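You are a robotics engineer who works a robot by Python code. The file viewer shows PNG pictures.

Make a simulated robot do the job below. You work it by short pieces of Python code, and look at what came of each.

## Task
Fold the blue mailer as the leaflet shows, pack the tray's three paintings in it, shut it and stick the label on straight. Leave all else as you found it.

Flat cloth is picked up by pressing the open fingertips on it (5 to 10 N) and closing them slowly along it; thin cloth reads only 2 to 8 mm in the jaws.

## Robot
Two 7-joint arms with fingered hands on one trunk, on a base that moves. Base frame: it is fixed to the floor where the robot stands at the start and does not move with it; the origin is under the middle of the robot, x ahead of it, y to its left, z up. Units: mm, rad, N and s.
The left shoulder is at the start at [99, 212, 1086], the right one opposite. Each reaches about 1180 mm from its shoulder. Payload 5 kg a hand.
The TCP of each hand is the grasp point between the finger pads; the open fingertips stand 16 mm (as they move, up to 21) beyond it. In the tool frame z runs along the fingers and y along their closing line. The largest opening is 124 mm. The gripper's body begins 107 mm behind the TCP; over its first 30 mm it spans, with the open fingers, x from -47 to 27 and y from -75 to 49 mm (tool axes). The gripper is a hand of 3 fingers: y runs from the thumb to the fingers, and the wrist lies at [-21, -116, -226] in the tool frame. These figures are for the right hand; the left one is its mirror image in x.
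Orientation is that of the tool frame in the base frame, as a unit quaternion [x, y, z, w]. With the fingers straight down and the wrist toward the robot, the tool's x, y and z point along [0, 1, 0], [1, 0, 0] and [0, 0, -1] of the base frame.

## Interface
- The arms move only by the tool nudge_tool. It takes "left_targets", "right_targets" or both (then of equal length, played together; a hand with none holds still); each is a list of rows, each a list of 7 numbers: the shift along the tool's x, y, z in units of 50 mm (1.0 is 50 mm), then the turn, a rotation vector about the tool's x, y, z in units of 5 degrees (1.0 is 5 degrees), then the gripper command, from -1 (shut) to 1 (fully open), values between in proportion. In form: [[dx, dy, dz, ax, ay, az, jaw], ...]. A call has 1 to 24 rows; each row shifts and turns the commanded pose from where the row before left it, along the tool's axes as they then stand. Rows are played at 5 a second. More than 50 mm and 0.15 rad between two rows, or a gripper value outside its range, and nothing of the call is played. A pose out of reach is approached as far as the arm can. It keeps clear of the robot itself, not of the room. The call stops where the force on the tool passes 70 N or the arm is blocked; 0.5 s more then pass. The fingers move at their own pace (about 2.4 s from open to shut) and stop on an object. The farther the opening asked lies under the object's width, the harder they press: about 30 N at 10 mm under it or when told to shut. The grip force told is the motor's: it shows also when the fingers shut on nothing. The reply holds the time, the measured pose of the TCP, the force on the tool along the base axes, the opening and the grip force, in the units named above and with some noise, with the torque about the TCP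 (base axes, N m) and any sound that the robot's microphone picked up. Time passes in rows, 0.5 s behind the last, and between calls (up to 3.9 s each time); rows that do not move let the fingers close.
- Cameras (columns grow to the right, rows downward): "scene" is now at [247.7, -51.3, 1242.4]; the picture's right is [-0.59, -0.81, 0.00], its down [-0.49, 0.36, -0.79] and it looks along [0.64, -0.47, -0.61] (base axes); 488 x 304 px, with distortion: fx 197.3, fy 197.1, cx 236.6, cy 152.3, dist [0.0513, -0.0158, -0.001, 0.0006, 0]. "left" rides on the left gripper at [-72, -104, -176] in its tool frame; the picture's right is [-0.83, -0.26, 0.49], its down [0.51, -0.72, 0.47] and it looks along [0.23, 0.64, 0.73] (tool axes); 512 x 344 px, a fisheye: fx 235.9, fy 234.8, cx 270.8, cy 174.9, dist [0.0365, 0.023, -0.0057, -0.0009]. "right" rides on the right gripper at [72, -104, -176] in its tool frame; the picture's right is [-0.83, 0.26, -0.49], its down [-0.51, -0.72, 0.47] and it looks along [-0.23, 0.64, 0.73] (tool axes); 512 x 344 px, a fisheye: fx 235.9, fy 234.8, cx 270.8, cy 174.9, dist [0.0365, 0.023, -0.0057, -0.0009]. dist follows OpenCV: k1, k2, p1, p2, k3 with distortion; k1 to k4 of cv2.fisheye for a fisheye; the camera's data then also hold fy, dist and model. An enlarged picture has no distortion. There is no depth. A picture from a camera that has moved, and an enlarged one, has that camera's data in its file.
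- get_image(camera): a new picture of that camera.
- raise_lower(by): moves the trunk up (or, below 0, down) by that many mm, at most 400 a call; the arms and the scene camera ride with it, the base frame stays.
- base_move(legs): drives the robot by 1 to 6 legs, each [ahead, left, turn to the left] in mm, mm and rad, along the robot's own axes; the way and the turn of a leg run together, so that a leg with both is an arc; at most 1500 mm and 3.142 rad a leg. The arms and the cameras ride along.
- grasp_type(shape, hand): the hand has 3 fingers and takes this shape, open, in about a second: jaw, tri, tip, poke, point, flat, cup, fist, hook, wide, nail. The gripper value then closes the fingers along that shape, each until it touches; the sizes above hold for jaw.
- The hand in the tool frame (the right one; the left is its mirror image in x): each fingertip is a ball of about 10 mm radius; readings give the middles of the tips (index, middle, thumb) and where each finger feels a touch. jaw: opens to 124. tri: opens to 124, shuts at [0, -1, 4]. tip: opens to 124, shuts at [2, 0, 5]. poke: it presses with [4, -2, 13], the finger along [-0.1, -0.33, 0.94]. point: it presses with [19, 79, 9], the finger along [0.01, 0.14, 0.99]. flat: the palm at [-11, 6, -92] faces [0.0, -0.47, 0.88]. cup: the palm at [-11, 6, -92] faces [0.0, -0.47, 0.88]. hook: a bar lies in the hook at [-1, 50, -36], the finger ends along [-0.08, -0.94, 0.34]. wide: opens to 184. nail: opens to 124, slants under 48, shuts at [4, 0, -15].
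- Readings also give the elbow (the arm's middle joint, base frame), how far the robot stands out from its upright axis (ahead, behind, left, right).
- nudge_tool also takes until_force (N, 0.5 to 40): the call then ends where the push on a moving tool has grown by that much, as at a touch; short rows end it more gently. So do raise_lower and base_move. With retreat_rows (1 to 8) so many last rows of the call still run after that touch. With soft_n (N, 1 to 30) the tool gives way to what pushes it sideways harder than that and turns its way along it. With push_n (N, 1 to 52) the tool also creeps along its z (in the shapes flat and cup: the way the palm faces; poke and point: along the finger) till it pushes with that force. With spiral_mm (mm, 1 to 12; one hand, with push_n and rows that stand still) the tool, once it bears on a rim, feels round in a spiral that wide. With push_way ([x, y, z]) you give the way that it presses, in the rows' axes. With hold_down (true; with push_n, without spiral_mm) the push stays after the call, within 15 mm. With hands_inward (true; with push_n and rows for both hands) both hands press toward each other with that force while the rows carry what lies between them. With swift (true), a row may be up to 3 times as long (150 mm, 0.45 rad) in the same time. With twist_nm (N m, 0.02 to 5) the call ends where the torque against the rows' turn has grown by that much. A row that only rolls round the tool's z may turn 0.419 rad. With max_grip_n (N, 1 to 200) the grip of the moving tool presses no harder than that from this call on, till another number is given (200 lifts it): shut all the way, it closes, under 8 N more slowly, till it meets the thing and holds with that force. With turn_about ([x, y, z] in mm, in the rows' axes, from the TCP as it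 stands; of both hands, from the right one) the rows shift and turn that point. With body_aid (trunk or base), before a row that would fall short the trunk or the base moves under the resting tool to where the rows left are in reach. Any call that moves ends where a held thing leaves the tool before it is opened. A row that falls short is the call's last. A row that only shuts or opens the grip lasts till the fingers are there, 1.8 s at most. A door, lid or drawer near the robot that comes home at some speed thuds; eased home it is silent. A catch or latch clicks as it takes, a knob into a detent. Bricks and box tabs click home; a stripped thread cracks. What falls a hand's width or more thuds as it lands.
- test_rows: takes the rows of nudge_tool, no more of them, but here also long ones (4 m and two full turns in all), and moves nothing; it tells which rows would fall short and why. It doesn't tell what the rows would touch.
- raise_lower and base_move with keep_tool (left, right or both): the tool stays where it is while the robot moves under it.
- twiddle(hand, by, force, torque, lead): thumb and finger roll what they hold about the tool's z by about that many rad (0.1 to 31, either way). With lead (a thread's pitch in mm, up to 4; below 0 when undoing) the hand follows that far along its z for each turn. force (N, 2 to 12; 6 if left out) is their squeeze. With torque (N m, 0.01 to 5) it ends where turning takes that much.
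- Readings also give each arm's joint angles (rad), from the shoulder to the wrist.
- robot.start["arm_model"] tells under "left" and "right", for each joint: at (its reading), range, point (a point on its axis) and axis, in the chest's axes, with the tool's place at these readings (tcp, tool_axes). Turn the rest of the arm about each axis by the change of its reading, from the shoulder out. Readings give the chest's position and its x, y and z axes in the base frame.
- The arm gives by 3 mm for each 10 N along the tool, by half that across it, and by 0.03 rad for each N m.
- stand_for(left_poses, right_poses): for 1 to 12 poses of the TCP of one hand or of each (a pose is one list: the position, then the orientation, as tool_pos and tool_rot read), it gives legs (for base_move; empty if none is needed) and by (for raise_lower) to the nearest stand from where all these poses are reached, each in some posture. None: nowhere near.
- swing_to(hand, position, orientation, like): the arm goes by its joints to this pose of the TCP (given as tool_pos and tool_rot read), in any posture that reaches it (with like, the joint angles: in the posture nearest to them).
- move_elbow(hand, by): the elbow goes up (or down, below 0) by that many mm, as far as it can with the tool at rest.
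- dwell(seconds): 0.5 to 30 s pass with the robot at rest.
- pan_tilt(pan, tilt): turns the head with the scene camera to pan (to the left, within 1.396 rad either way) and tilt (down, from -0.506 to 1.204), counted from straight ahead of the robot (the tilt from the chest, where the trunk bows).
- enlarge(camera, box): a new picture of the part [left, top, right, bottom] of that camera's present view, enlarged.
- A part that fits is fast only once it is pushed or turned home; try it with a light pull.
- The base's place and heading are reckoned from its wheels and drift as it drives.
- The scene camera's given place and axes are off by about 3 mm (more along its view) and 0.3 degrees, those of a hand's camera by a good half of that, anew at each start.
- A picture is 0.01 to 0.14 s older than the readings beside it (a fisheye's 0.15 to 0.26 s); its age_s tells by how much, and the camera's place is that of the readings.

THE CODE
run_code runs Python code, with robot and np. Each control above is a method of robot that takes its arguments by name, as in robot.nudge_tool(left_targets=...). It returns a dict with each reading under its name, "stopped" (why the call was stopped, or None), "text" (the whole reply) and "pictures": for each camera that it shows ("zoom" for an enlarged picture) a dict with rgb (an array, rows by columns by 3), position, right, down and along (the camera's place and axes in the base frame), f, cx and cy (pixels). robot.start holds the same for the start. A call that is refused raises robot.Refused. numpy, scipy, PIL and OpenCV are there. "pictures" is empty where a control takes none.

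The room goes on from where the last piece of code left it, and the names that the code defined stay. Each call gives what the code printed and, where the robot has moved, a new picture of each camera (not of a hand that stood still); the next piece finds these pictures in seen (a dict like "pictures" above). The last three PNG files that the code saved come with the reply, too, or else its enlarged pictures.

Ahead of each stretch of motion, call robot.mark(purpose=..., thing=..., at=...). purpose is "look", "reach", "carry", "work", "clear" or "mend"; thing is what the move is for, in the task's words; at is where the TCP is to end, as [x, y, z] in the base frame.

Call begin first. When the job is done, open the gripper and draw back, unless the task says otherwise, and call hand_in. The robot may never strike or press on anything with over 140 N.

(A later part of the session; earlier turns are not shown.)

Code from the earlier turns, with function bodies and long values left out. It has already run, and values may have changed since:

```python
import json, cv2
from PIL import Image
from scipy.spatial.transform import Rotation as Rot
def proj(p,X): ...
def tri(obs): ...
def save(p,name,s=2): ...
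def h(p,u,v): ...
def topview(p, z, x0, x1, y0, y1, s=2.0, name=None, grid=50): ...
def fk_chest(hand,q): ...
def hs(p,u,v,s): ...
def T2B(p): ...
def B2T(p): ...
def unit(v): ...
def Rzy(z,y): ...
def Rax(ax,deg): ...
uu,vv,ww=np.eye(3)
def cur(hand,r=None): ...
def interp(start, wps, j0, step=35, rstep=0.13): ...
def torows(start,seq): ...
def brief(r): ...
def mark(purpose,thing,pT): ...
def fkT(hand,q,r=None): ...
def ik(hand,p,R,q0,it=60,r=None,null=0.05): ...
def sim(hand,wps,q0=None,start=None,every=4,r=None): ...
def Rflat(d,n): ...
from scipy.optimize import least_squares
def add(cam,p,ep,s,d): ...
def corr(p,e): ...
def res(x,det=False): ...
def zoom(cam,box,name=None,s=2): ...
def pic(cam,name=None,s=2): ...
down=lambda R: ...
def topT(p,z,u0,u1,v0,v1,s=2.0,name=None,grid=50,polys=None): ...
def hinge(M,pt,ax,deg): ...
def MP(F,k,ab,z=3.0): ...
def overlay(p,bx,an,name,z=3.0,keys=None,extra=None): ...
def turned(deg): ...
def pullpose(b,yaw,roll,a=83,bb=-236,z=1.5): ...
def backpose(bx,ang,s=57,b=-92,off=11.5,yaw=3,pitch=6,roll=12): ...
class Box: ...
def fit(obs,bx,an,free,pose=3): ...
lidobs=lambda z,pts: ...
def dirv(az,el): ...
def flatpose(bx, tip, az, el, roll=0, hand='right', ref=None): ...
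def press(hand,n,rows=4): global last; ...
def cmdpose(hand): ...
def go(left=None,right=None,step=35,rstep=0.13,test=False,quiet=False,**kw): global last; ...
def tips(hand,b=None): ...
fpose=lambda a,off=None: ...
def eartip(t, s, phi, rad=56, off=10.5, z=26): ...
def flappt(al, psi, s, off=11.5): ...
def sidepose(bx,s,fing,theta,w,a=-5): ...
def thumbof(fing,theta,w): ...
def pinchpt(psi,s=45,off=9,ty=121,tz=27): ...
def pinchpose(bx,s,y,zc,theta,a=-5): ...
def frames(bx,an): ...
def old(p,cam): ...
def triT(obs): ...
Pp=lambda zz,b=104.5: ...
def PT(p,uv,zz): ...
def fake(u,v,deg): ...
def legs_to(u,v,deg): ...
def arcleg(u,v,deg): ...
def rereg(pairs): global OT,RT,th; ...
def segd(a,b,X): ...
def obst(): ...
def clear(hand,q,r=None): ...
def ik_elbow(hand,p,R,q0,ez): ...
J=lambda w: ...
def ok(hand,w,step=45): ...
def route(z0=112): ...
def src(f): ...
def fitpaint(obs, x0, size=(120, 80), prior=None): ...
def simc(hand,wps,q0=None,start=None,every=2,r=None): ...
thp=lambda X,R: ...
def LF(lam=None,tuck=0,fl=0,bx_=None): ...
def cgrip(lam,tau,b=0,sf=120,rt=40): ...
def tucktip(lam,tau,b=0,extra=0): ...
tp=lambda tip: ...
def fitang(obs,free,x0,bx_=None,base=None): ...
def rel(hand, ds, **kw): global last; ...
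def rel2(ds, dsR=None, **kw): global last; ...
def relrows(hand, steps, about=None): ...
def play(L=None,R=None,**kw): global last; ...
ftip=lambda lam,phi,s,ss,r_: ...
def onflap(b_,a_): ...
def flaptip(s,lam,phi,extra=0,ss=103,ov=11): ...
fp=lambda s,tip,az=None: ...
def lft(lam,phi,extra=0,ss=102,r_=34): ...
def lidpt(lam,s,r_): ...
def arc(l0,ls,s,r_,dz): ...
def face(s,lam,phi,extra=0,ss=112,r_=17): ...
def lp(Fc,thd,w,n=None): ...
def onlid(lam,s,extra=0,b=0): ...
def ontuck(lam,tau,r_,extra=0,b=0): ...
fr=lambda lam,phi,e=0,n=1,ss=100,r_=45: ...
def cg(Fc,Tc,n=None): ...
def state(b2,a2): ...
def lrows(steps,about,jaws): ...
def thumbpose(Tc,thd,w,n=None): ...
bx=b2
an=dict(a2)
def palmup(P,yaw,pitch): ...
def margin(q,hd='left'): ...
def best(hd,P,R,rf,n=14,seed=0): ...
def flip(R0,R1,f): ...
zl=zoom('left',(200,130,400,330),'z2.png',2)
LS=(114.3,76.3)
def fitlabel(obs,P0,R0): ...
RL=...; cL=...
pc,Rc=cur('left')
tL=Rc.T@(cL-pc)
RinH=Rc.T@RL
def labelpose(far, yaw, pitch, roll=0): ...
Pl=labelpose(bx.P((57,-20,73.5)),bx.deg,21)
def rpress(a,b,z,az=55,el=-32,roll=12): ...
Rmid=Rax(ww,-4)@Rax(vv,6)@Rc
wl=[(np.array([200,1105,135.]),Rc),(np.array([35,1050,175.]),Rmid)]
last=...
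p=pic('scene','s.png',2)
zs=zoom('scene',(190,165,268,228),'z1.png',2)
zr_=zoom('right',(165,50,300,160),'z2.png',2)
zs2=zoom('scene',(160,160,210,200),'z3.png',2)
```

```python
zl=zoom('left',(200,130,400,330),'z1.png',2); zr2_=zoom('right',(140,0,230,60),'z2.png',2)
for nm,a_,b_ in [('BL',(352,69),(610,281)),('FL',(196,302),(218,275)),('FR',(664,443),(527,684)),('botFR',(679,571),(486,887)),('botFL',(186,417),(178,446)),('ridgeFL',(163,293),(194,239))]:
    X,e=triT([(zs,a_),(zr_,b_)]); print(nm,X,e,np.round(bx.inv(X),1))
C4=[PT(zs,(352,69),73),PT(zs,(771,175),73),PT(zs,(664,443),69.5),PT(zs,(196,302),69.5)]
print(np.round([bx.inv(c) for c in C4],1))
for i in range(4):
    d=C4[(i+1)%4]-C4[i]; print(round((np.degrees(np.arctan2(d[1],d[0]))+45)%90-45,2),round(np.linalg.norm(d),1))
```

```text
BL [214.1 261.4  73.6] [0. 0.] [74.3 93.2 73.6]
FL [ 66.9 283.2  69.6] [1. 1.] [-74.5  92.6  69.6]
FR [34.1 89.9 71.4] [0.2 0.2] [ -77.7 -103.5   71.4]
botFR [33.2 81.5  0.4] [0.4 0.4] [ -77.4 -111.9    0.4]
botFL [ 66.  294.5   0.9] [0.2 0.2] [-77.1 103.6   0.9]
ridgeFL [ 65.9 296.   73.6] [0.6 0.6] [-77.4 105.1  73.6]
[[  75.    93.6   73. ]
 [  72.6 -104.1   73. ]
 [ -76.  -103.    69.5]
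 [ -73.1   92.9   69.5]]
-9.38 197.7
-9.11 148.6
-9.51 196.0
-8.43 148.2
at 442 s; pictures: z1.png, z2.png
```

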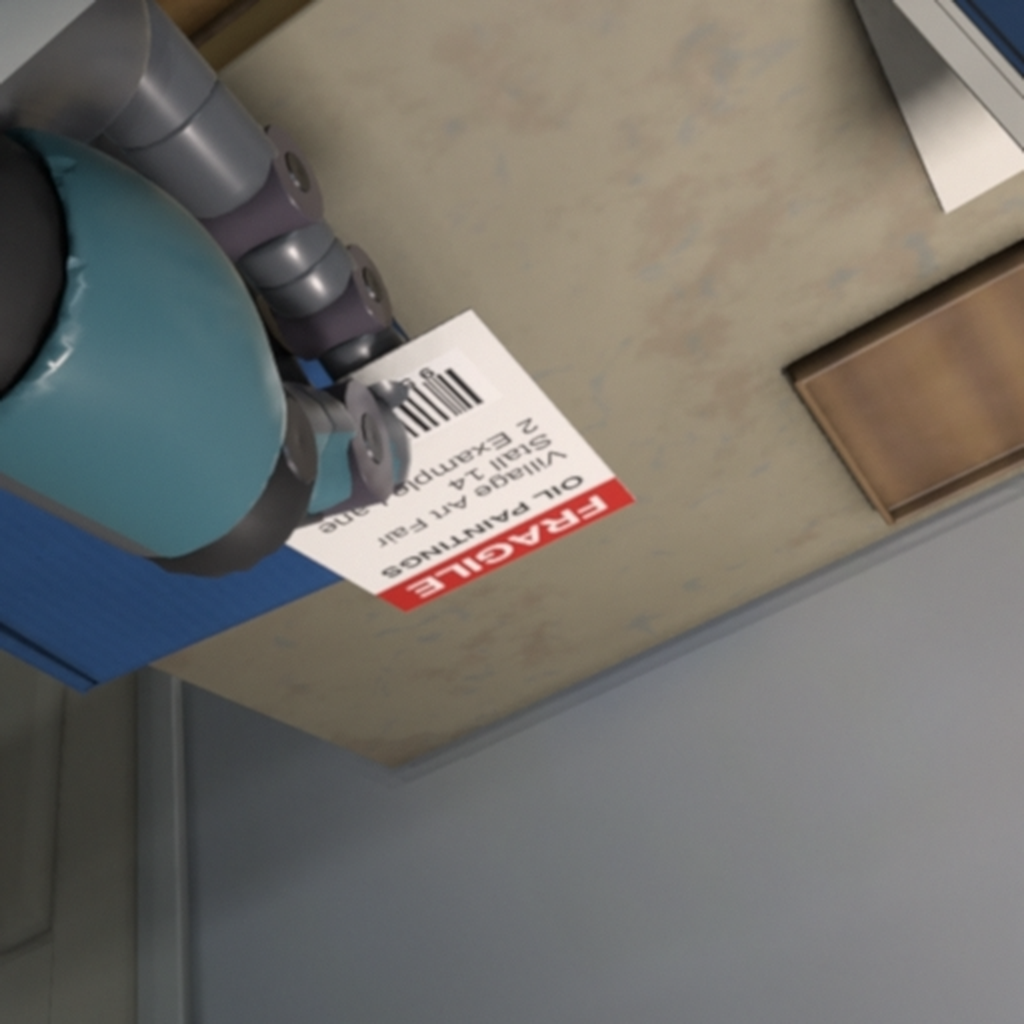

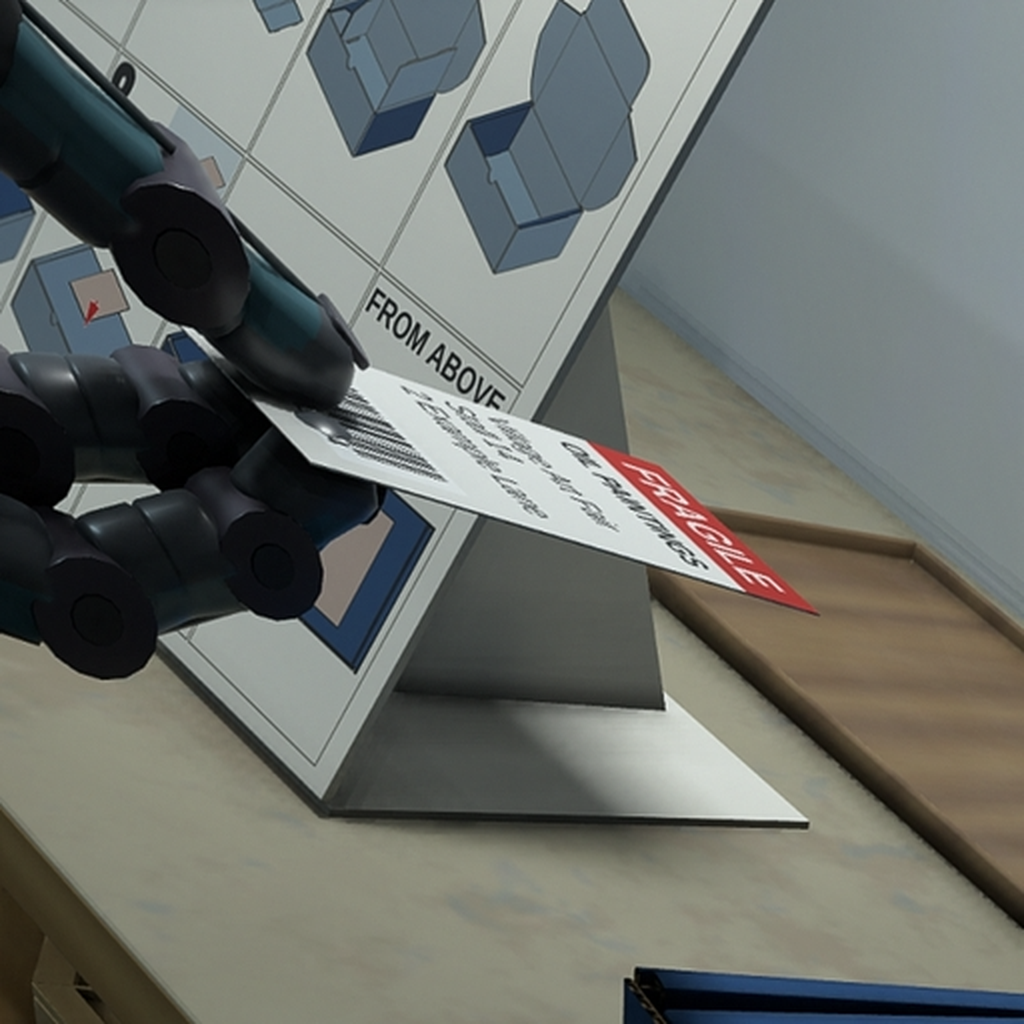

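```python
pc,Rc=cur('left')
c0=pc+Rc@tL; R0=Rc@RinH
print(c0, np.round(Rot.from_matrix(R0).as_euler('ZYX',degrees=True),1))
obs=[(zl,(471,309),(-1,1)),(zl,(635,500),(1,1)),(zl,(406,612),(1,-1)),
     (zs2,(425,135),(1,1)),(zs2,(705,187),(1,-1)),(zs2,(471,478),(-1,-1)),
     (zr2_,(309,463),(-1,-1)),(zr2_,(819,613),(1,-1)),(zr2_,(588,441),(1,1)),(zr2_,(185,327),(-1,1))]
cL2,RL2=fitlabel(obs,c0,R0)
print(Rc.T@(cL2-pc), np.round(Rc.T@RL2,3))
for sub in (obs[:6],obs[3:],obs[:3]+obs[6:]):
    c_,R_=fitlabel(sub,c0,R0)
save(zl,'a.png',zl['s']); save(zs2,'b.png',zs2['s']); save(zr2_,'c.png',zr2_['s'])
```

```text
[ 40.833 328.536 168.718] [-3.3  6.8 -0.5]
label [ 42.8 327.2 170. ] yaw/pitch/roll [-3.3  4.8 -1.9] [ -9.  -5.   7.  -3.   9.   6. -13.   5.  -9.  -5.   3.   5.   7.  10.   0.  -6.  63.  24. -41. -18.]
[ 1.47  -4.681 48.792] [[-0.009 -0.999 -0.034]
 [-0.105  0.035 -0.994]
 [ 0.994 -0.005 -0.105]]
label [ 44.2 326.6 169.4] yaw/pitch/roll [-4.8  5.6 -1.4] [1. 2. 2. 1. 3. 3. 0. 4. 0. 1. 0. 2.]
label [ 42.6 327.3 170. ] yaw/pitch/roll [-2.6  4.6 -2.6] [-16.   7. -11.  -8.   6.   4.  10.  11.   0. -10.  59.  23. -44. -13.]
label [ 42.7 328.  169.9] yaw/pitch/roll [-2.4  4.8 -2. ] [-12.  -7.  11.  -7.  15.   3.  10.  11.  -2.  -9.  57.  21. -45. -18.]
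at 442 s; pictures: a.png, b.png, c.png
```

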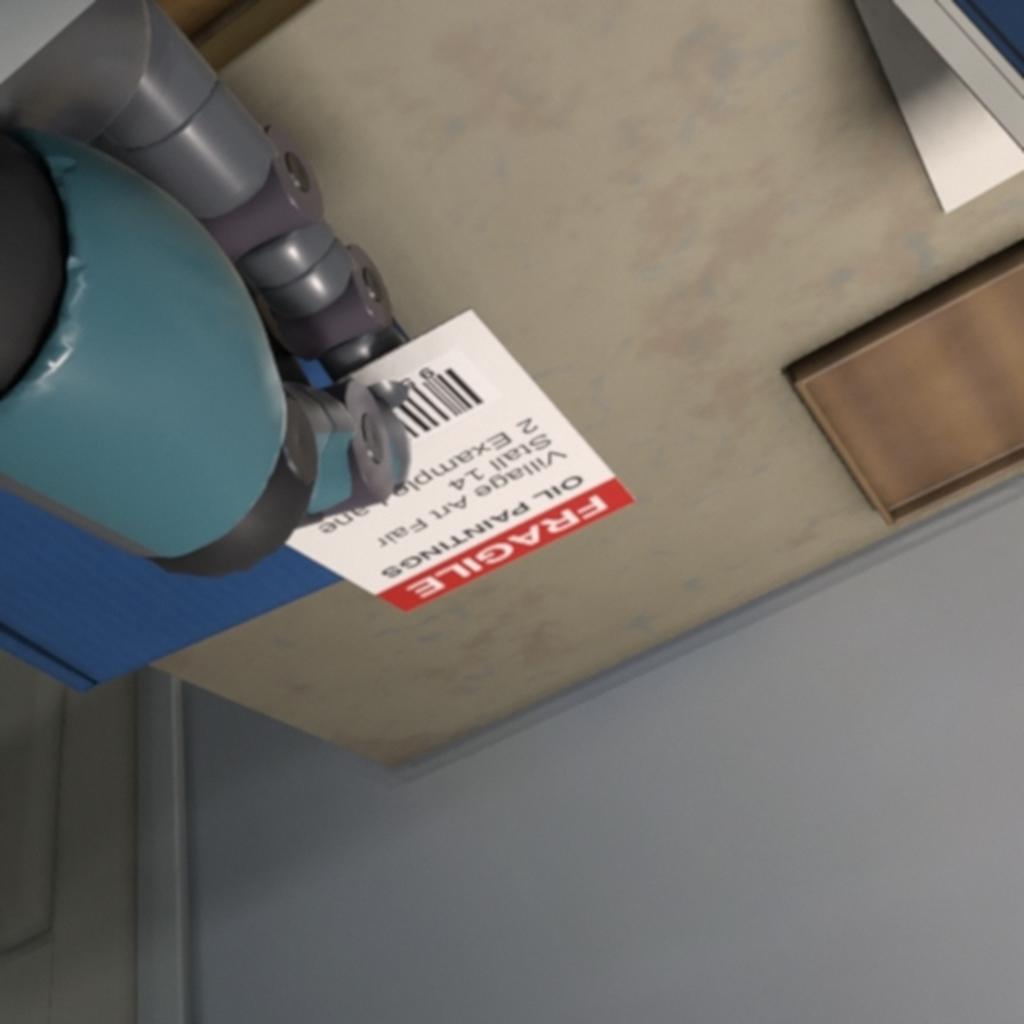

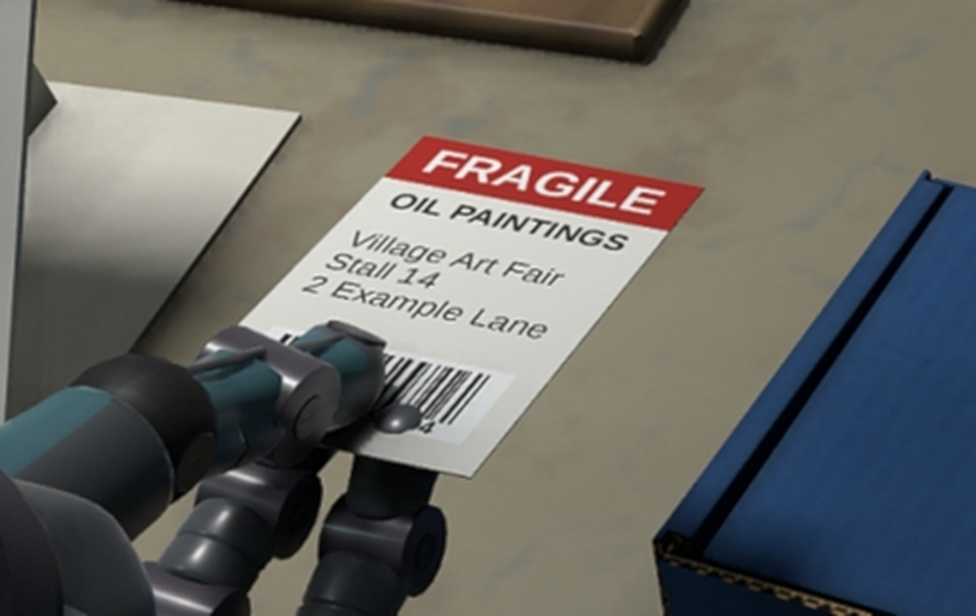

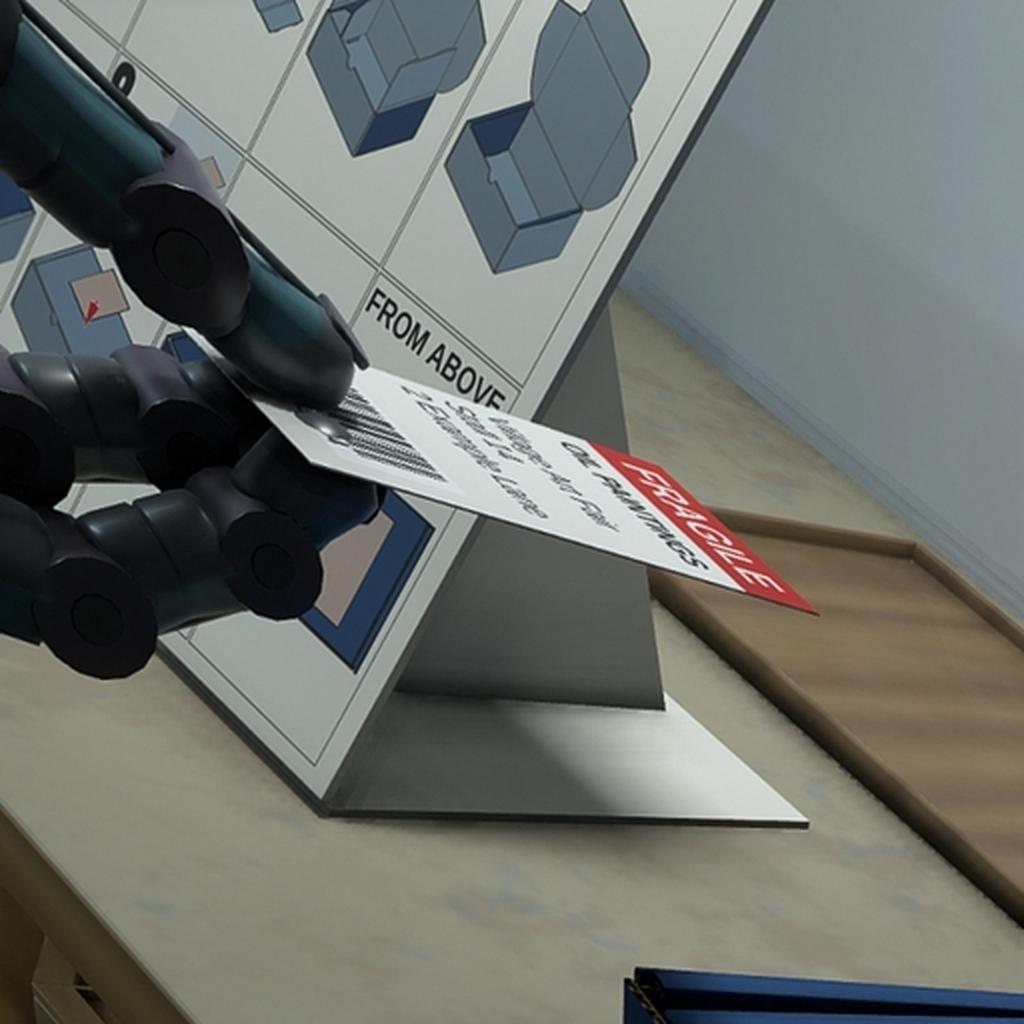

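```python
im=Image.open('c.png').crop((540,400,860,640)).resize((1280,960),Image.LANCZOS); im.save('d.png')
obs[8]=(zr2_,(655,464),(1,1))
cL2,RL2=fitlabel(obs,c0,R0)
print(Rc.T@(cL2-pc), np.round(Rc.T@RL2,3))
for sub in (obs[:6],obs[3:],obs[:3]+obs[6:]):
    c_,R_=fitlabel(sub,c0,R0)
```

```text
label [ 44.9 326.9 169.2] yaw/pitch/roll [-5.2  4.8 -2.6] [  3.  -4.   2.   1.   4.   8.   2.   3.   1.  -5.  -2.   1.   8.   9.   8.   0.  12.  13. -27. -10.]
[ 1.671 -4.29  50.969] [[ 0.025 -0.999 -0.043]
 [-0.105  0.04  -0.994]
 [ 0.994  0.029 -0.104]]
label [ 44.2 326.6 169.4] yaw/pitch/roll [-4.8  5.6 -1.4] [1. 2. 2. 1. 3. 3. 0. 4. 0. 1. 0. 2.]
label [ 45.6 327.9 169. ] yaw/pitch/roll [-5.4  4.4 -2.9] [  1.  -0.  -2.  -8.  -6.   0.   7.   9.   8.  -3.  14.  12. -25.  -8.]
label [ 44.9 326.9 169.2] yaw/pitch/roll [-5.3  4.7 -2.9] [  4.  -5.   2.   2.   4.   9.   7.   8.   8.  -1.  13.  13. -26.  -9.]
at 442 s; pictures: d.png
```

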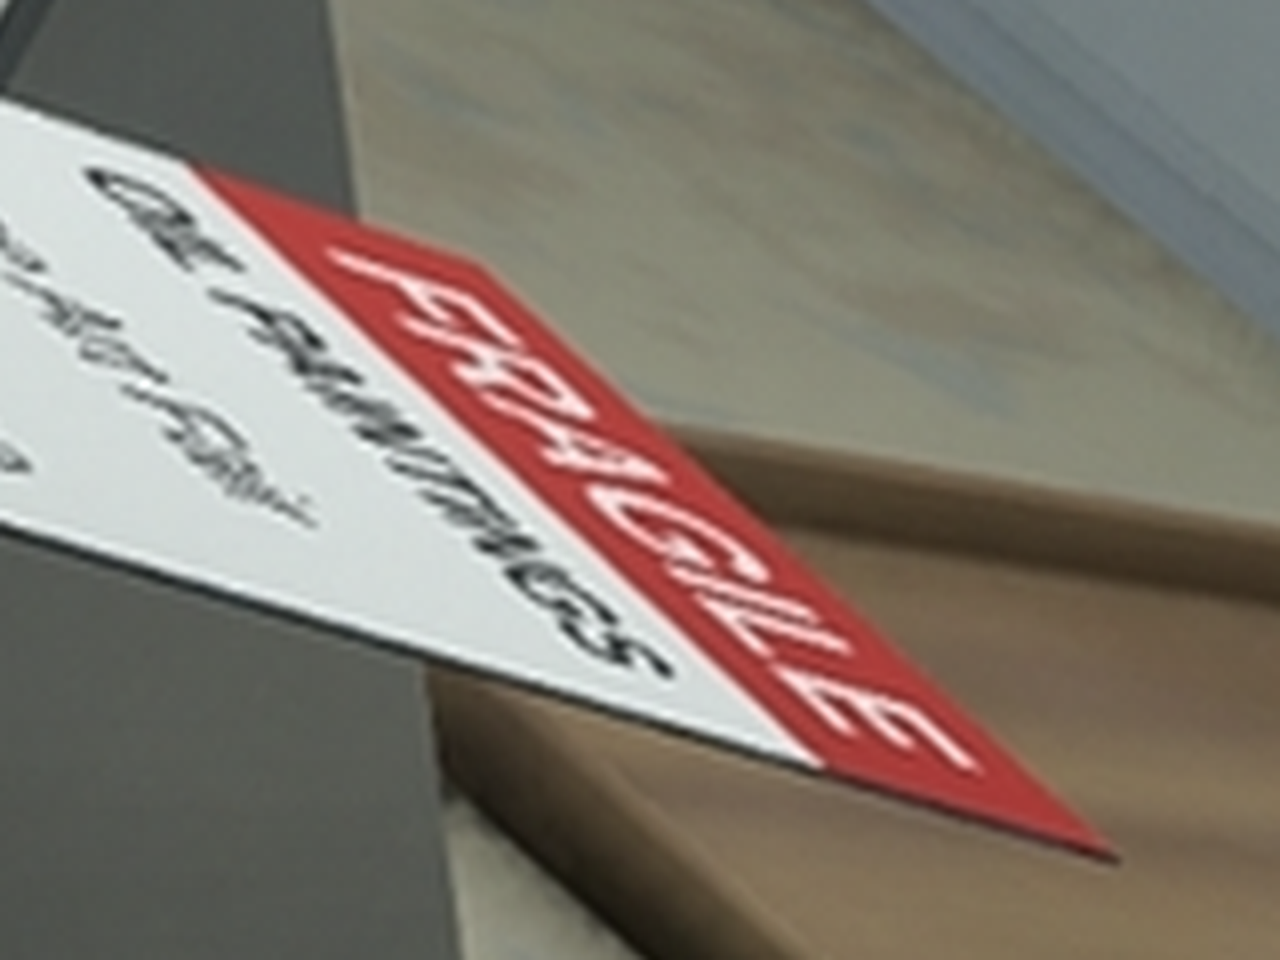

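```python
obs[8]=(zr2_,(661,465.5),(1,1)); obs=obs[:9]
cL2,RL2=fitlabel(obs,c0,R0)
print(Rc.T@(cL2-pc), np.round(Rc.T@RL2,3))
tL_old,RinH_old=tL.copy(),RinH.copy()
tL=Rc.T@(cL2-pc); RinH=Rc.T@RL2
print(last['left_fingertips'])
bx=Box(125.4,175.5,-9.3)
zs=zoom('scene',(190,165,268,228),'zs.png',2)
ex=[bx.P((a,b,z)) for a,b,z in [(57,18,73),(57,-58,73),(-57,18,70),(-57,-58,70),(-80,107,72),(-80,-107,72),(80,107,73),(80,-107,73),(78,98,73),(78,-98,73),(-76,98,70),(-76,-98,70)]]
im=np.array(Image.open('zs.png'))
for X in ex:
    uv=(proj(zs,[T2B(X)])[0]+.5)*2-.5; cv2.circle(im,tuple(int(c) for c in uv),4,(255,0,0),1)
Image.fromarray(im).save('zs.png')
print(np.round(C4,1))
```

```text
label [ 43.  326.6 170.6] yaw/pitch/roll [-4.8  5.7 -1.3] [ 0.  3.  2.  3.  1.  5. -3.  3. -2.  1. -3.  3.  1.  1.  1.  1. -1.  3.]
[ 2.09  -5.34  48.893] [[ 0.018 -1.    -0.02 ]
 [-0.09   0.018 -0.996]
 [ 0.996  0.02  -0.09 ]]
[[-8.8, 5.3, 4.6], [14.8, 5.7, 4.8], [0.3, -9.8, 3.2]]
[[214.8 261.6  73. ]
 [182.6  66.6  73. ]
 [ 35.9  90.1  69.5]
 [ 68.3 283.3  69.5]]
at 442 s; pictures: zs.png
```

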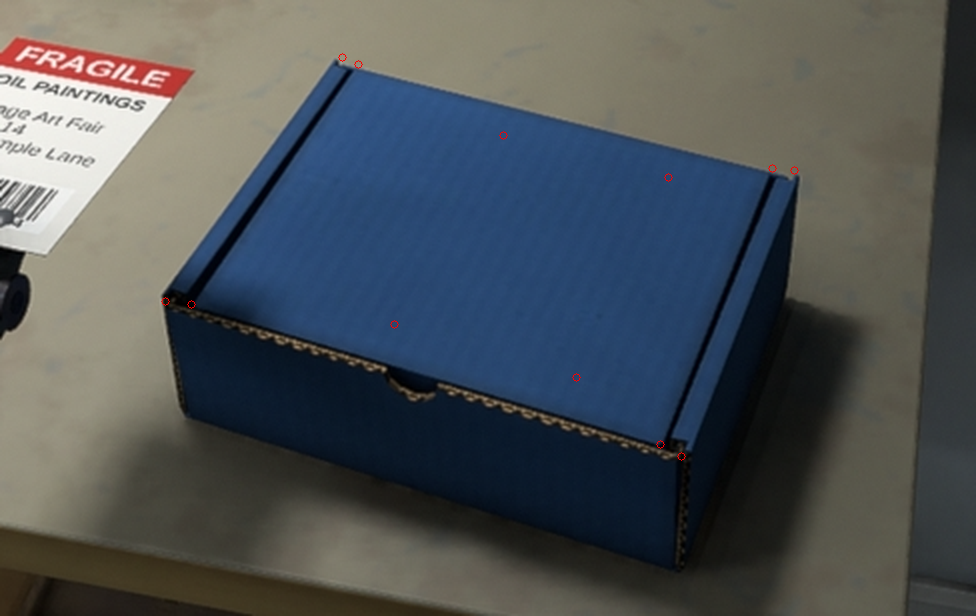

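```python
print(last['right_fingertips'])
PIT=20
pl,Rl=labelpose(bx.P((57,-20,73.5)),bx.deg,PIT)
print('left tcp',np.round(bx.inv(pl),1),'z',np.round(bx.R.T@Rl[:,2],2))
for t in [(0,35,-15),(0,53,-48),(0,49,-107),(0,-75,-107),(0,-20,4),(21,-116,-226),(-72,-104,-176)]:
    print(t,np.round(bx.inv(pl+Rl@np.array(t,float)),0))
for az,el,roll in [(55,-32,12),(75,-32,12),(65,-35,18),(90,-32,15)]:
    pr,Rr=rpress(47,-20,87,az,el,roll)
    X=[bx.inv(pr+Rr@np.array(t)) for t in last['right_fingertips']]
    print(az,el,roll,np.round(X,0).tolist(),'above label',[round(x[2]-(73.5+(57-x[0])*np.tan(np.radians(PIT))),1) for x in X], 'palm',np.round(bx.inv(pr+Rr@np.array([-11,6,-92])),0),'cam',np.round(bx.inv(pr+Rr@np.array([72,-104,-176])),0),'wrist',np.round(bx.inv(pr+Rr@np.array([-21,-116,-226])),0))
    print(ok('right',[rpress(47,-20,140,az,el,roll),(pr,Rr)]))
print(ok('left',[labelpose(bx.P((50,20,125)),bx.deg,15),labelpose(bx.P((57,-20,85)),bx.deg,PIT),(pl,Rl),(pl+bx.R@np.array([-80,0,5]),Rl)]))
```

```text
[[15.0, 119.2, -30.4], [-15.9, 130.8, -24.1], [50.9, 69.3, -57.6]]
left tcp [-43.2 -18.8 109. ] z [ 0.91  0.02 -0.42]
(0, 35, -15) [-72. -18.  84.]
(0, 53, -48) [-109.  -19.   81.]
(0, 49, -107) [-161.  -20.  110.]
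(0, -75, -107) [-108.  -22.  222.]
(0, -20, 4) [-31. -19. 125.]
(21, -116, -226) [-198.  -46.  310.]
(-72, -104, -176) [-159.   48.  280.]
55 -32 12 [[18.0, -10.0, 99.0], [48.0, -21.0, 87.0], [-36.0, -26.0, 136.0]] above label [np.float64(11.9), np.float64(10.0), np.float64(29.1)] palm [ -25. -116.  164.] cam [-142. -150.  270.] wrist [ -72. -222.  303.]
True
75 -32 12 [[17.0, -20.0, 99.0], [48.0, -21.0, 87.0], [-29.0, -54.0, 136.0]] above label [np.float64(11.3), np.float64(10.1), np.float64(31.7)] palm [  12. -135.  164.] cam [ -86. -207.  270.] wrist [   4. -251.  303.]
True
65 -35 18 [[19.0, -13.0, 102.0], [48.0, -21.0, 87.0], [-29.0, -35.0, 144.0]] above label [np.float64(15.0), np.float64(10.0), np.float64(39.7)] palm [  -5. -123.  170.] cam [-106. -170.  287.] wrist [ -25. -233.  313.]
True
90 -32 15 [[18.0, -27.0, 101.0], [48.0, -20.0, 87.0], [-17.0, -70.0, 139.0]] above label [np.float64(13.1), np.float64(10.1), np.float64(38.9)] palm [  43. -140.  164.] cam [ -31. -233.  273.] wrist [  69. -255.  302.]
True
True
at 442 s; pictures: scene
```

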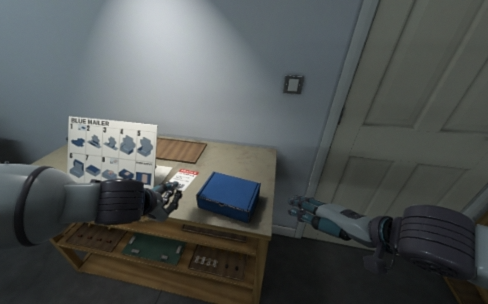

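```python
RP=dict(az=92,el=-34,roll=24)
pr,Rr=rpress(47,-20,87,**RP)
X=[bx.inv(pr+Rr@np.array(t)) for t in last['right_fingertips']]
print(np.round(X,0).tolist(),[round(x[2]-(73.5+(57-x[0])*np.tan(np.radians(PIT))),1) for x in X])
wl=[(*labelpose(bx.P((35,50,135)),bx.deg+1,13),-1,7),(*labelpose(bx.P((55,-14,96)),bx.deg,PIT-1),-1,4),(*labelpose(bx.P((57,-20,84)),bx.deg,PIT),-1,3)]
wr=[(*rpress(20,-130,165,az=65,el=-22,roll=14),1,8),(*rpress(47,-45,125,**RP),1,6)]
print(ok('left',wl),ok('right',wr))
go(left=wl,right=wr,test=True)
```

```text
[[20.0, -25.0, 105.0], [48.0, -20.0, 87.0], [-11.0, -65.0, 149.0]] [np.float64(17.6), np.float64(10.0), np.float64(50.5)]
True True
14 rows: every row is in reach
at 442 s; pictures: scene
```

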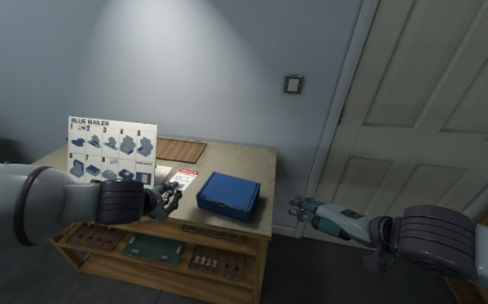

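```python
mark('carry','label',wl[-1][0])
r=go(left=wl,right=wr,max_grip_n=11)
zs=zoom('scene',(190,165,268,228),'zs.png',2)
zl=zoom('left',(130,100,330,300),'zl.png',2)
zr=zoom('right',(140,60,400,320),'zr.png',2)
```

```text
t=446.4 stopped=None
 l p=[ 79.7 165.2 120.8] z=[ 0.9  -0.13 -0.42] y=[-0.42  0.08 -0.91] F=[-0.  -0.1 -0.1] w=0.0 g=11.2 q=[ 1.88  0.83 -1.82  2.08  0.88 -1.17 -1.86]
 r p=[101.6   5.2 122.9] z=[-0.36 -0.01 -0.93] y=[ 0.32  0.94 -0.14] F=[ 0.9 -0.7  0.1] w=0.1 g=0.1 q=[ 1.73  0.53 -1.47  1.35  1.9  -1.18 -0.42]
  | left_touch: [[-8.1, -2.1, 4.1], [14.6, -1.9, 3.8], [-0.3, -2.0, 3.8]]
  | left joints allow a turn about the tool's z of: [2.269, -3.665]
  | right joints allow a turn about the tool's z of: [3.491, -1.396]
at 446 s; pictures: scene, right, left, zs.png, zl.png, zr.png
```

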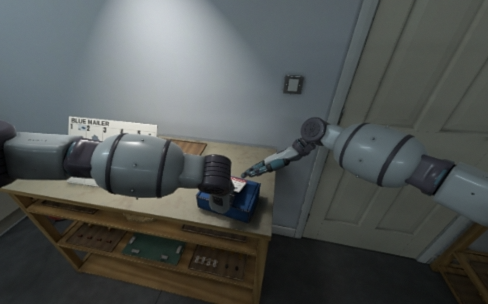

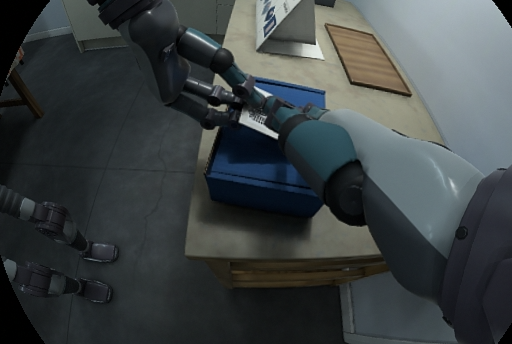

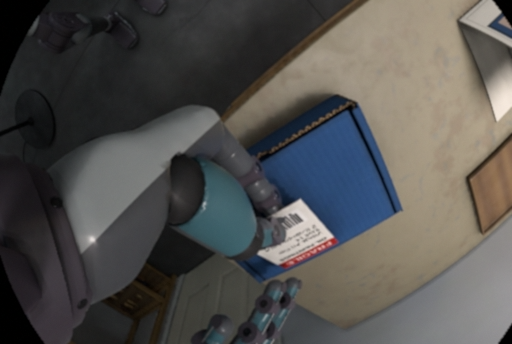

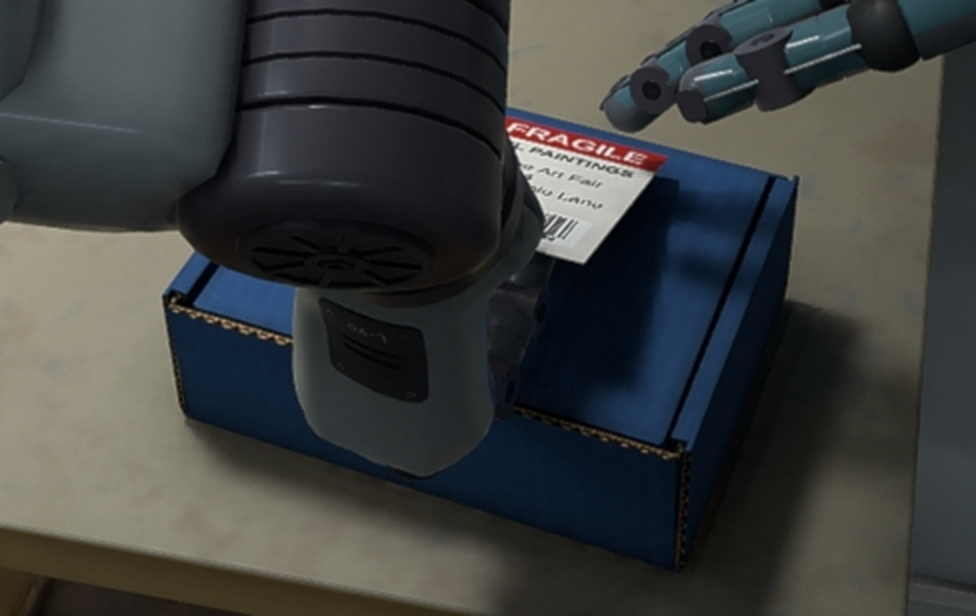

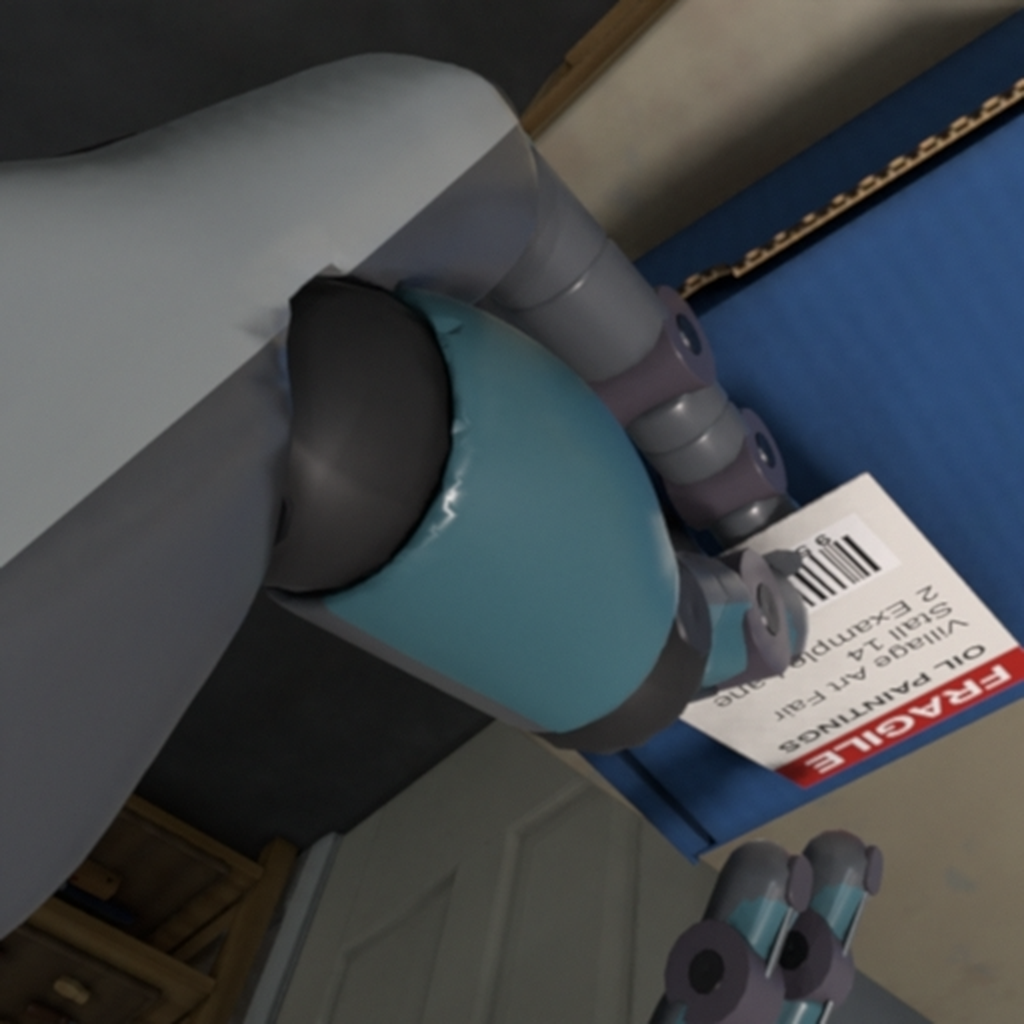

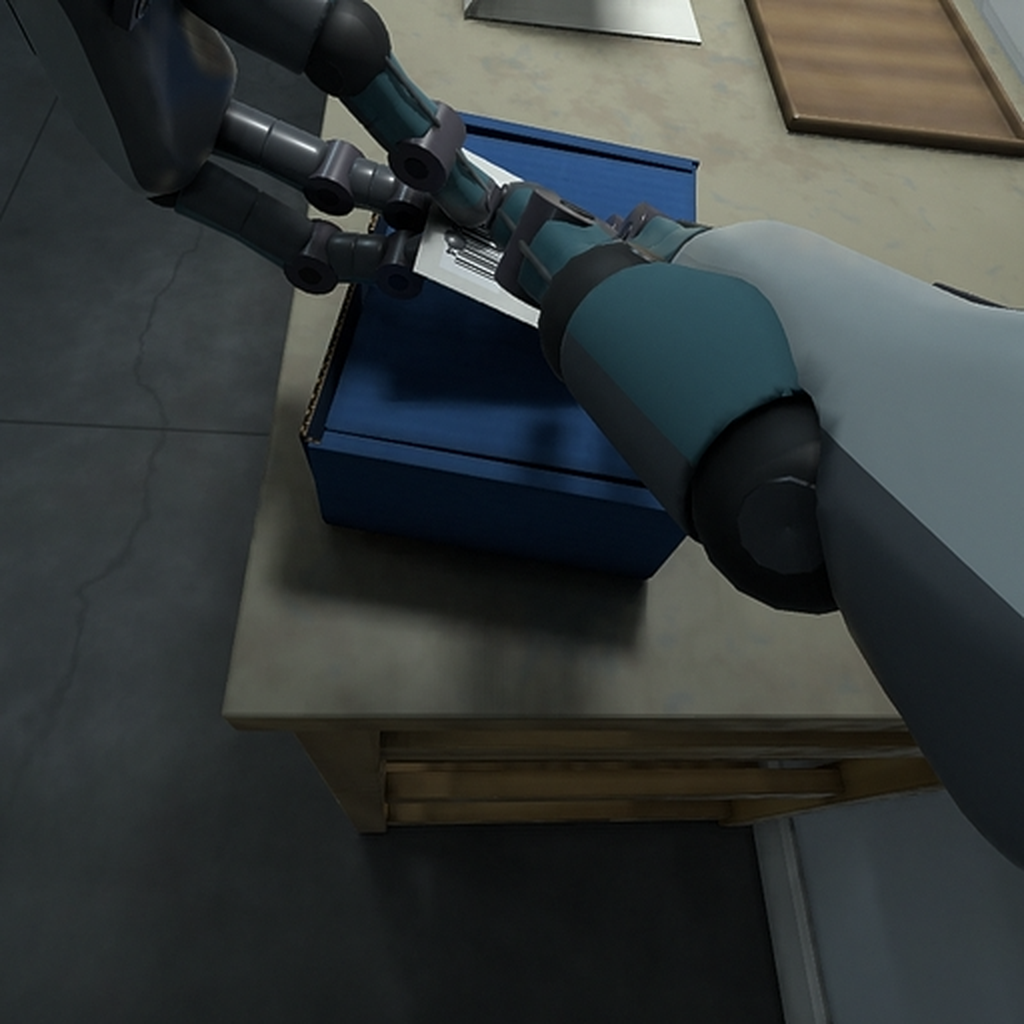

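```python
zl=zoom('left',(235,90,415,300),'zl.png',2)
zr=zoom('right',(195,65,335,205),'zr.png',2)
zs_=zoom('scene',(222,168,258,196),'zs_.png',2)
print(zl['rgb'].shape,zr['rgb'].shape,zs_['rgb'].shape)
```

```text
(512, 512, 3) (512, 512, 3) (308, 488, 3)
at 446 s; pictures: zl.png, zr.png, zs_.png
```

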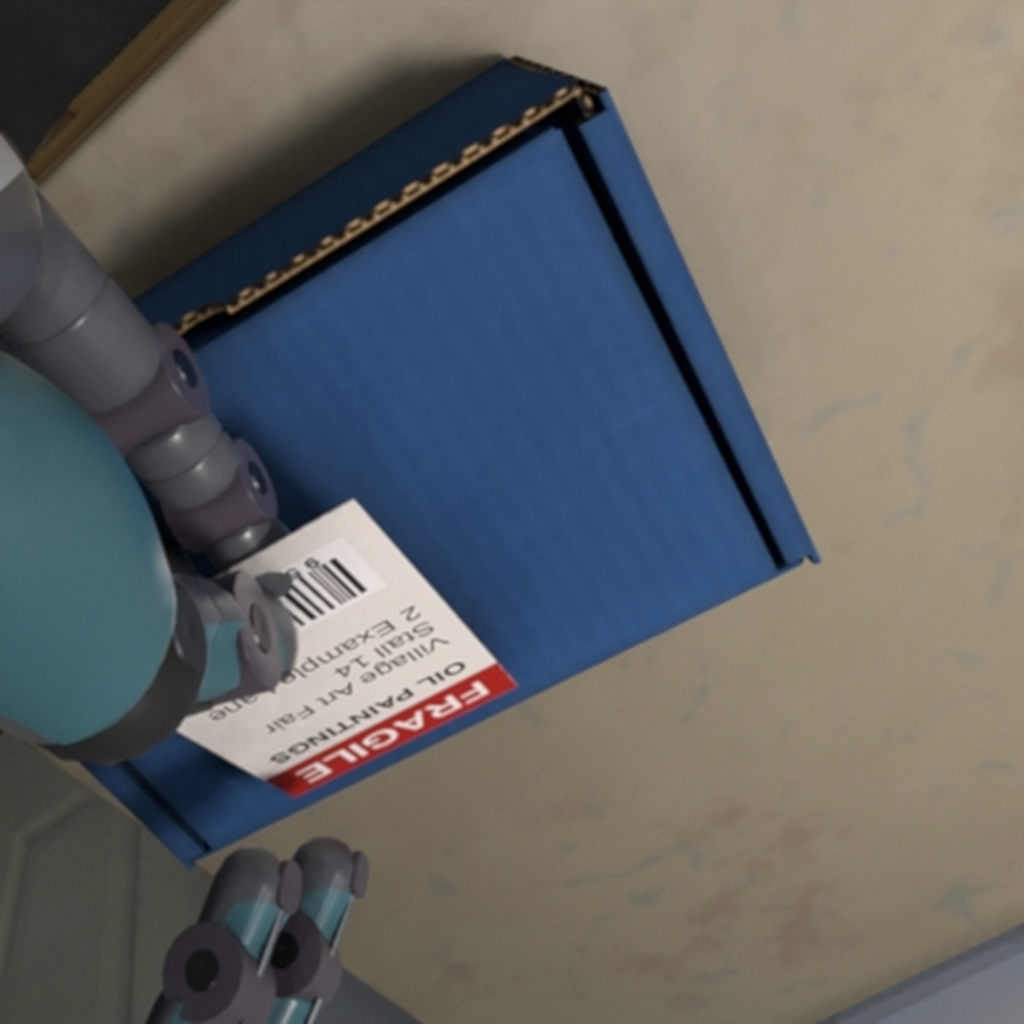

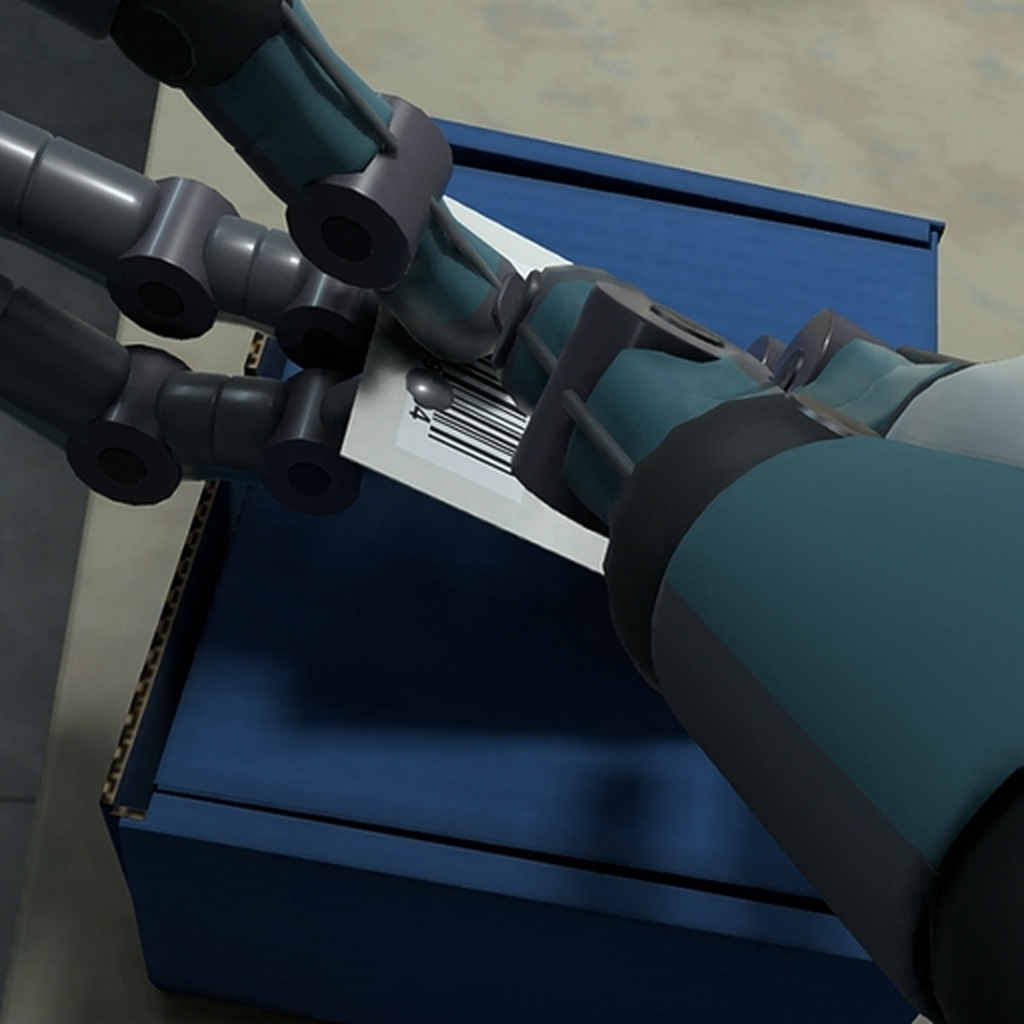

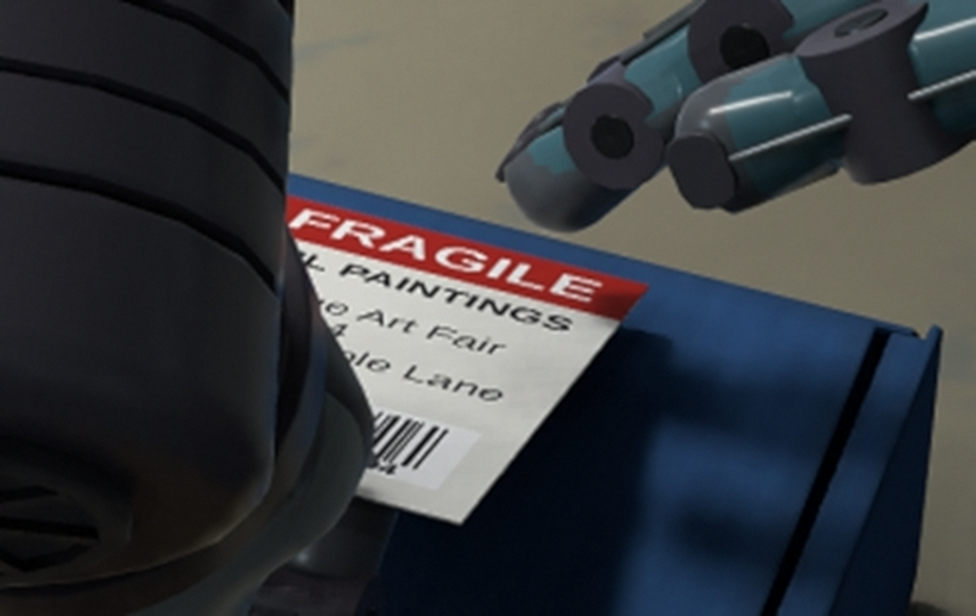

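```python
pc,Rc=cur('left'); c0=pc+Rc@tL; R0=Rc@RinH
obs=[(zl,(354,498),(-1,1)),(zl,(518,686),(1,1)),(zl,(295,798),(1,-1)),(zs_,(649,283),(1,-1)),(zs_,(461,524),(-1,-1)),(zr,(341,455),(-1,-1))]
cL3,RL3=fitlabel(obs,c0,R0)
print('pred',np.round(bx.inv(c0),1),np.round(Rot.from_matrix(bx.R.T@R0).as_euler('ZYX',degrees=True),1))
print('fit',np.round(bx.inv(cL3),1),np.round(Rot.from_matrix(bx.R.T@RL3).as_euler('ZYX',degrees=True),1))
for su,sv in [(1,1),(1,-1),(-1,1),(-1,-1)]: print(su,sv,np.round(bx.inv(cL3+RL3@np.array([su*LS[0]/2,sv*LS[1]/2,0])),1))
# lid corners
for nm,p,uv,z in [('HL left',zl,(779,571),73),('HR left',zl,(211,850),73),('FL left',zl,(561,126),69.5),('HL right',zr,(930,248),73),('FR right',zr,(153,791),69.5),('HR scene',zs_,(876,328),73)]:
    print(nm,np.round(bx.inv(PT(p,uv,z)),1))
for nm,o in [('HL',[(zl,(779,571)),(zr,(930,248))]),('HR',[(zl,(211,850)),(zs_,(876,328))]),('ridge HL',[(zl,(820,561)),(zr,(945,225))]),('ridge HR',[(zl,(190,868)),(zs_,(940,327))])]:
    X,e=triT(o); print(nm,np.round(bx.inv(X),1),e)
print(tips('right',bx),tips('left',bx))
```

```text
label [126.3 155.8 102.5] yaw/pitch/roll [-9.  20.2 -2.1] [ 4.  1.  1. -4.  5.  4.  2.  1.  1. -2. -6.  2.]
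pred [  3.1 -18.7 104.9] [-0.  19.9 -0.3]
fit [  4.1 -19.3 102.5] [ 0.3 20.2 -2.1]
1 1 [57.1 19.  81.4]
1 -1 [ 58.4 -57.2  84.1]
-1 1 [-50.2  18.5 120.9]
-1 -1 [-48.8 -57.7 123.5]
HL left [72.  98.3 73. ]
HR left [ 72.  -98.7  73. ]
FL left [-77.9  97.9  69.5]
HL right [75.1 99.1 73. ]
FR right [-74.1 -99.3  69.5]
HR scene [ 73.5 -97.7  73. ]
HL [74.6 99.2 71.9] [1.1 1.1]
HR [ 71.4 -98.1  74.3] [0.5 0.5]
ridge HL [ 78.9 110.6  71.2] [1. 1.]
ridge HR [  76.  -109.4   73.6] [1. 1.]
[[ 20.1 -50.2 140. ]
 [ 48.2 -45.4 122.2]
 [-11.4 -89.9 184.2]] [[-42.   -9.2 112.8]
 [-41.4 -32.2 113.3]
 [-36.8 -16.5 128.9]]
at 446 s; pictures: none, as the robot has not moved
```

```python
tL=Rc.T@(cL3-pc); RinH=Rc.T@RL3
pl,Rl=labelpose(bx.P((56,-20,72.3)),bx.deg,PIT)
print(np.round(bx.inv(pl),1))
for t in [(0,35,-15),(0,53,-48)]: print(np.round(bx.inv(pl+Rl@np.array(t,float)),0))
mark('carry','label',pl)
r=go(left=[(pl+np.array([0,0,3.]),Rl,-1,2),(pl,Rl,-1,2)],right=[(*rpress(46,-24,104,**RP),1,2),(*rpress(45.5,-20,93,**RP),1,3)])
print(tips('right',bx))
mark('work','label',rpress(45.5,-20,85,**RP)[0])
r=press('right',3.0,5)
print(tips('right',bx))
zl=zoom('left',(235,90,415,300),'zl.png',2)
zs_=zoom('scene',(222,168,258,196),'zs_.png',2)
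```

```text
[-45.3 -18.  110.1]
[-74. -16.  85.]
[-111.  -16.   82.]
t=448.1 stopped=None
 l p=[ 78.7 165.7 108.8] z=[ 0.9  -0.13 -0.42] y=[-0.41  0.12 -0.91] F=[-0.1  0.3 -0.3] w=0.0 g=11.0 q=[ 1.87  0.82 -1.84  2.07  0.84 -1.18 -1.86]
 r p=[104.2  29.4  94.9] z=[-0.36 -0.01 -0.93] y=[ 0.31  0.94 -0.13] F=[ 0.7 -0.4  0.4] w=0.1 g=0.2 q=[ 1.7   0.48 -1.48  1.31  1.88 -1.15 -0.42]
  | left_touch: [[-8.8, -0.7, 4.1], [14.4, -1.9, 4.1], [-0.2, -2.6, 4.3]]
  | left joints allow a turn about the tool's z of: [2.094, -3.665]
  | right joints allow a turn about the tool's z of: [3.316, -1.396]
[[ 18.6 -25.9 112.2]
 [ 46.6 -21.1  94.4]
 [-12.6 -65.8 156.4]]
t=449.6 stopped=None
 l p=[ 78.8 165.4 109.1] z=[ 0.9  -0.13 -0.42] y=[-0.41  0.12 -0.91] F=[ 0.4  0.7 -0.5] w=0.0 g=11.1 q=[ 1.87  0.82 -1.84  2.07  0.84 -1.18 -1.86]
 r p=[103.5  28.7  89. ] z=[-0.36 -0.01 -0.93] y=[ 0.31  0.94 -0.13] F=[ 0.3 -0.   0.1] w=0.1 g=0.1 q=[ 1.7   0.48 -1.48  1.31  1.88 -1.14 -0.43]
  | left_mean force: [-0.26, -0.13, -0.06]
  | left_touch: [[-9.2, -1.2, 3.8], [14.7, -3.0, 4.3], [0.3, -2.4, 4.6]]
  | right_mean force: [-0.06, -0.16, 0.15]
  | right_still pressing with: 3
  | right joints allow a turn about the tool's z of: [3.316, -1.396]
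[[ 18.1 -26.8 106.3]
 [ 45.6 -20.2  88.1]
 [-13.1 -66.6 150.5]]
at 450 s; pictures: scene, right, left, zl.png, zs_.png
```

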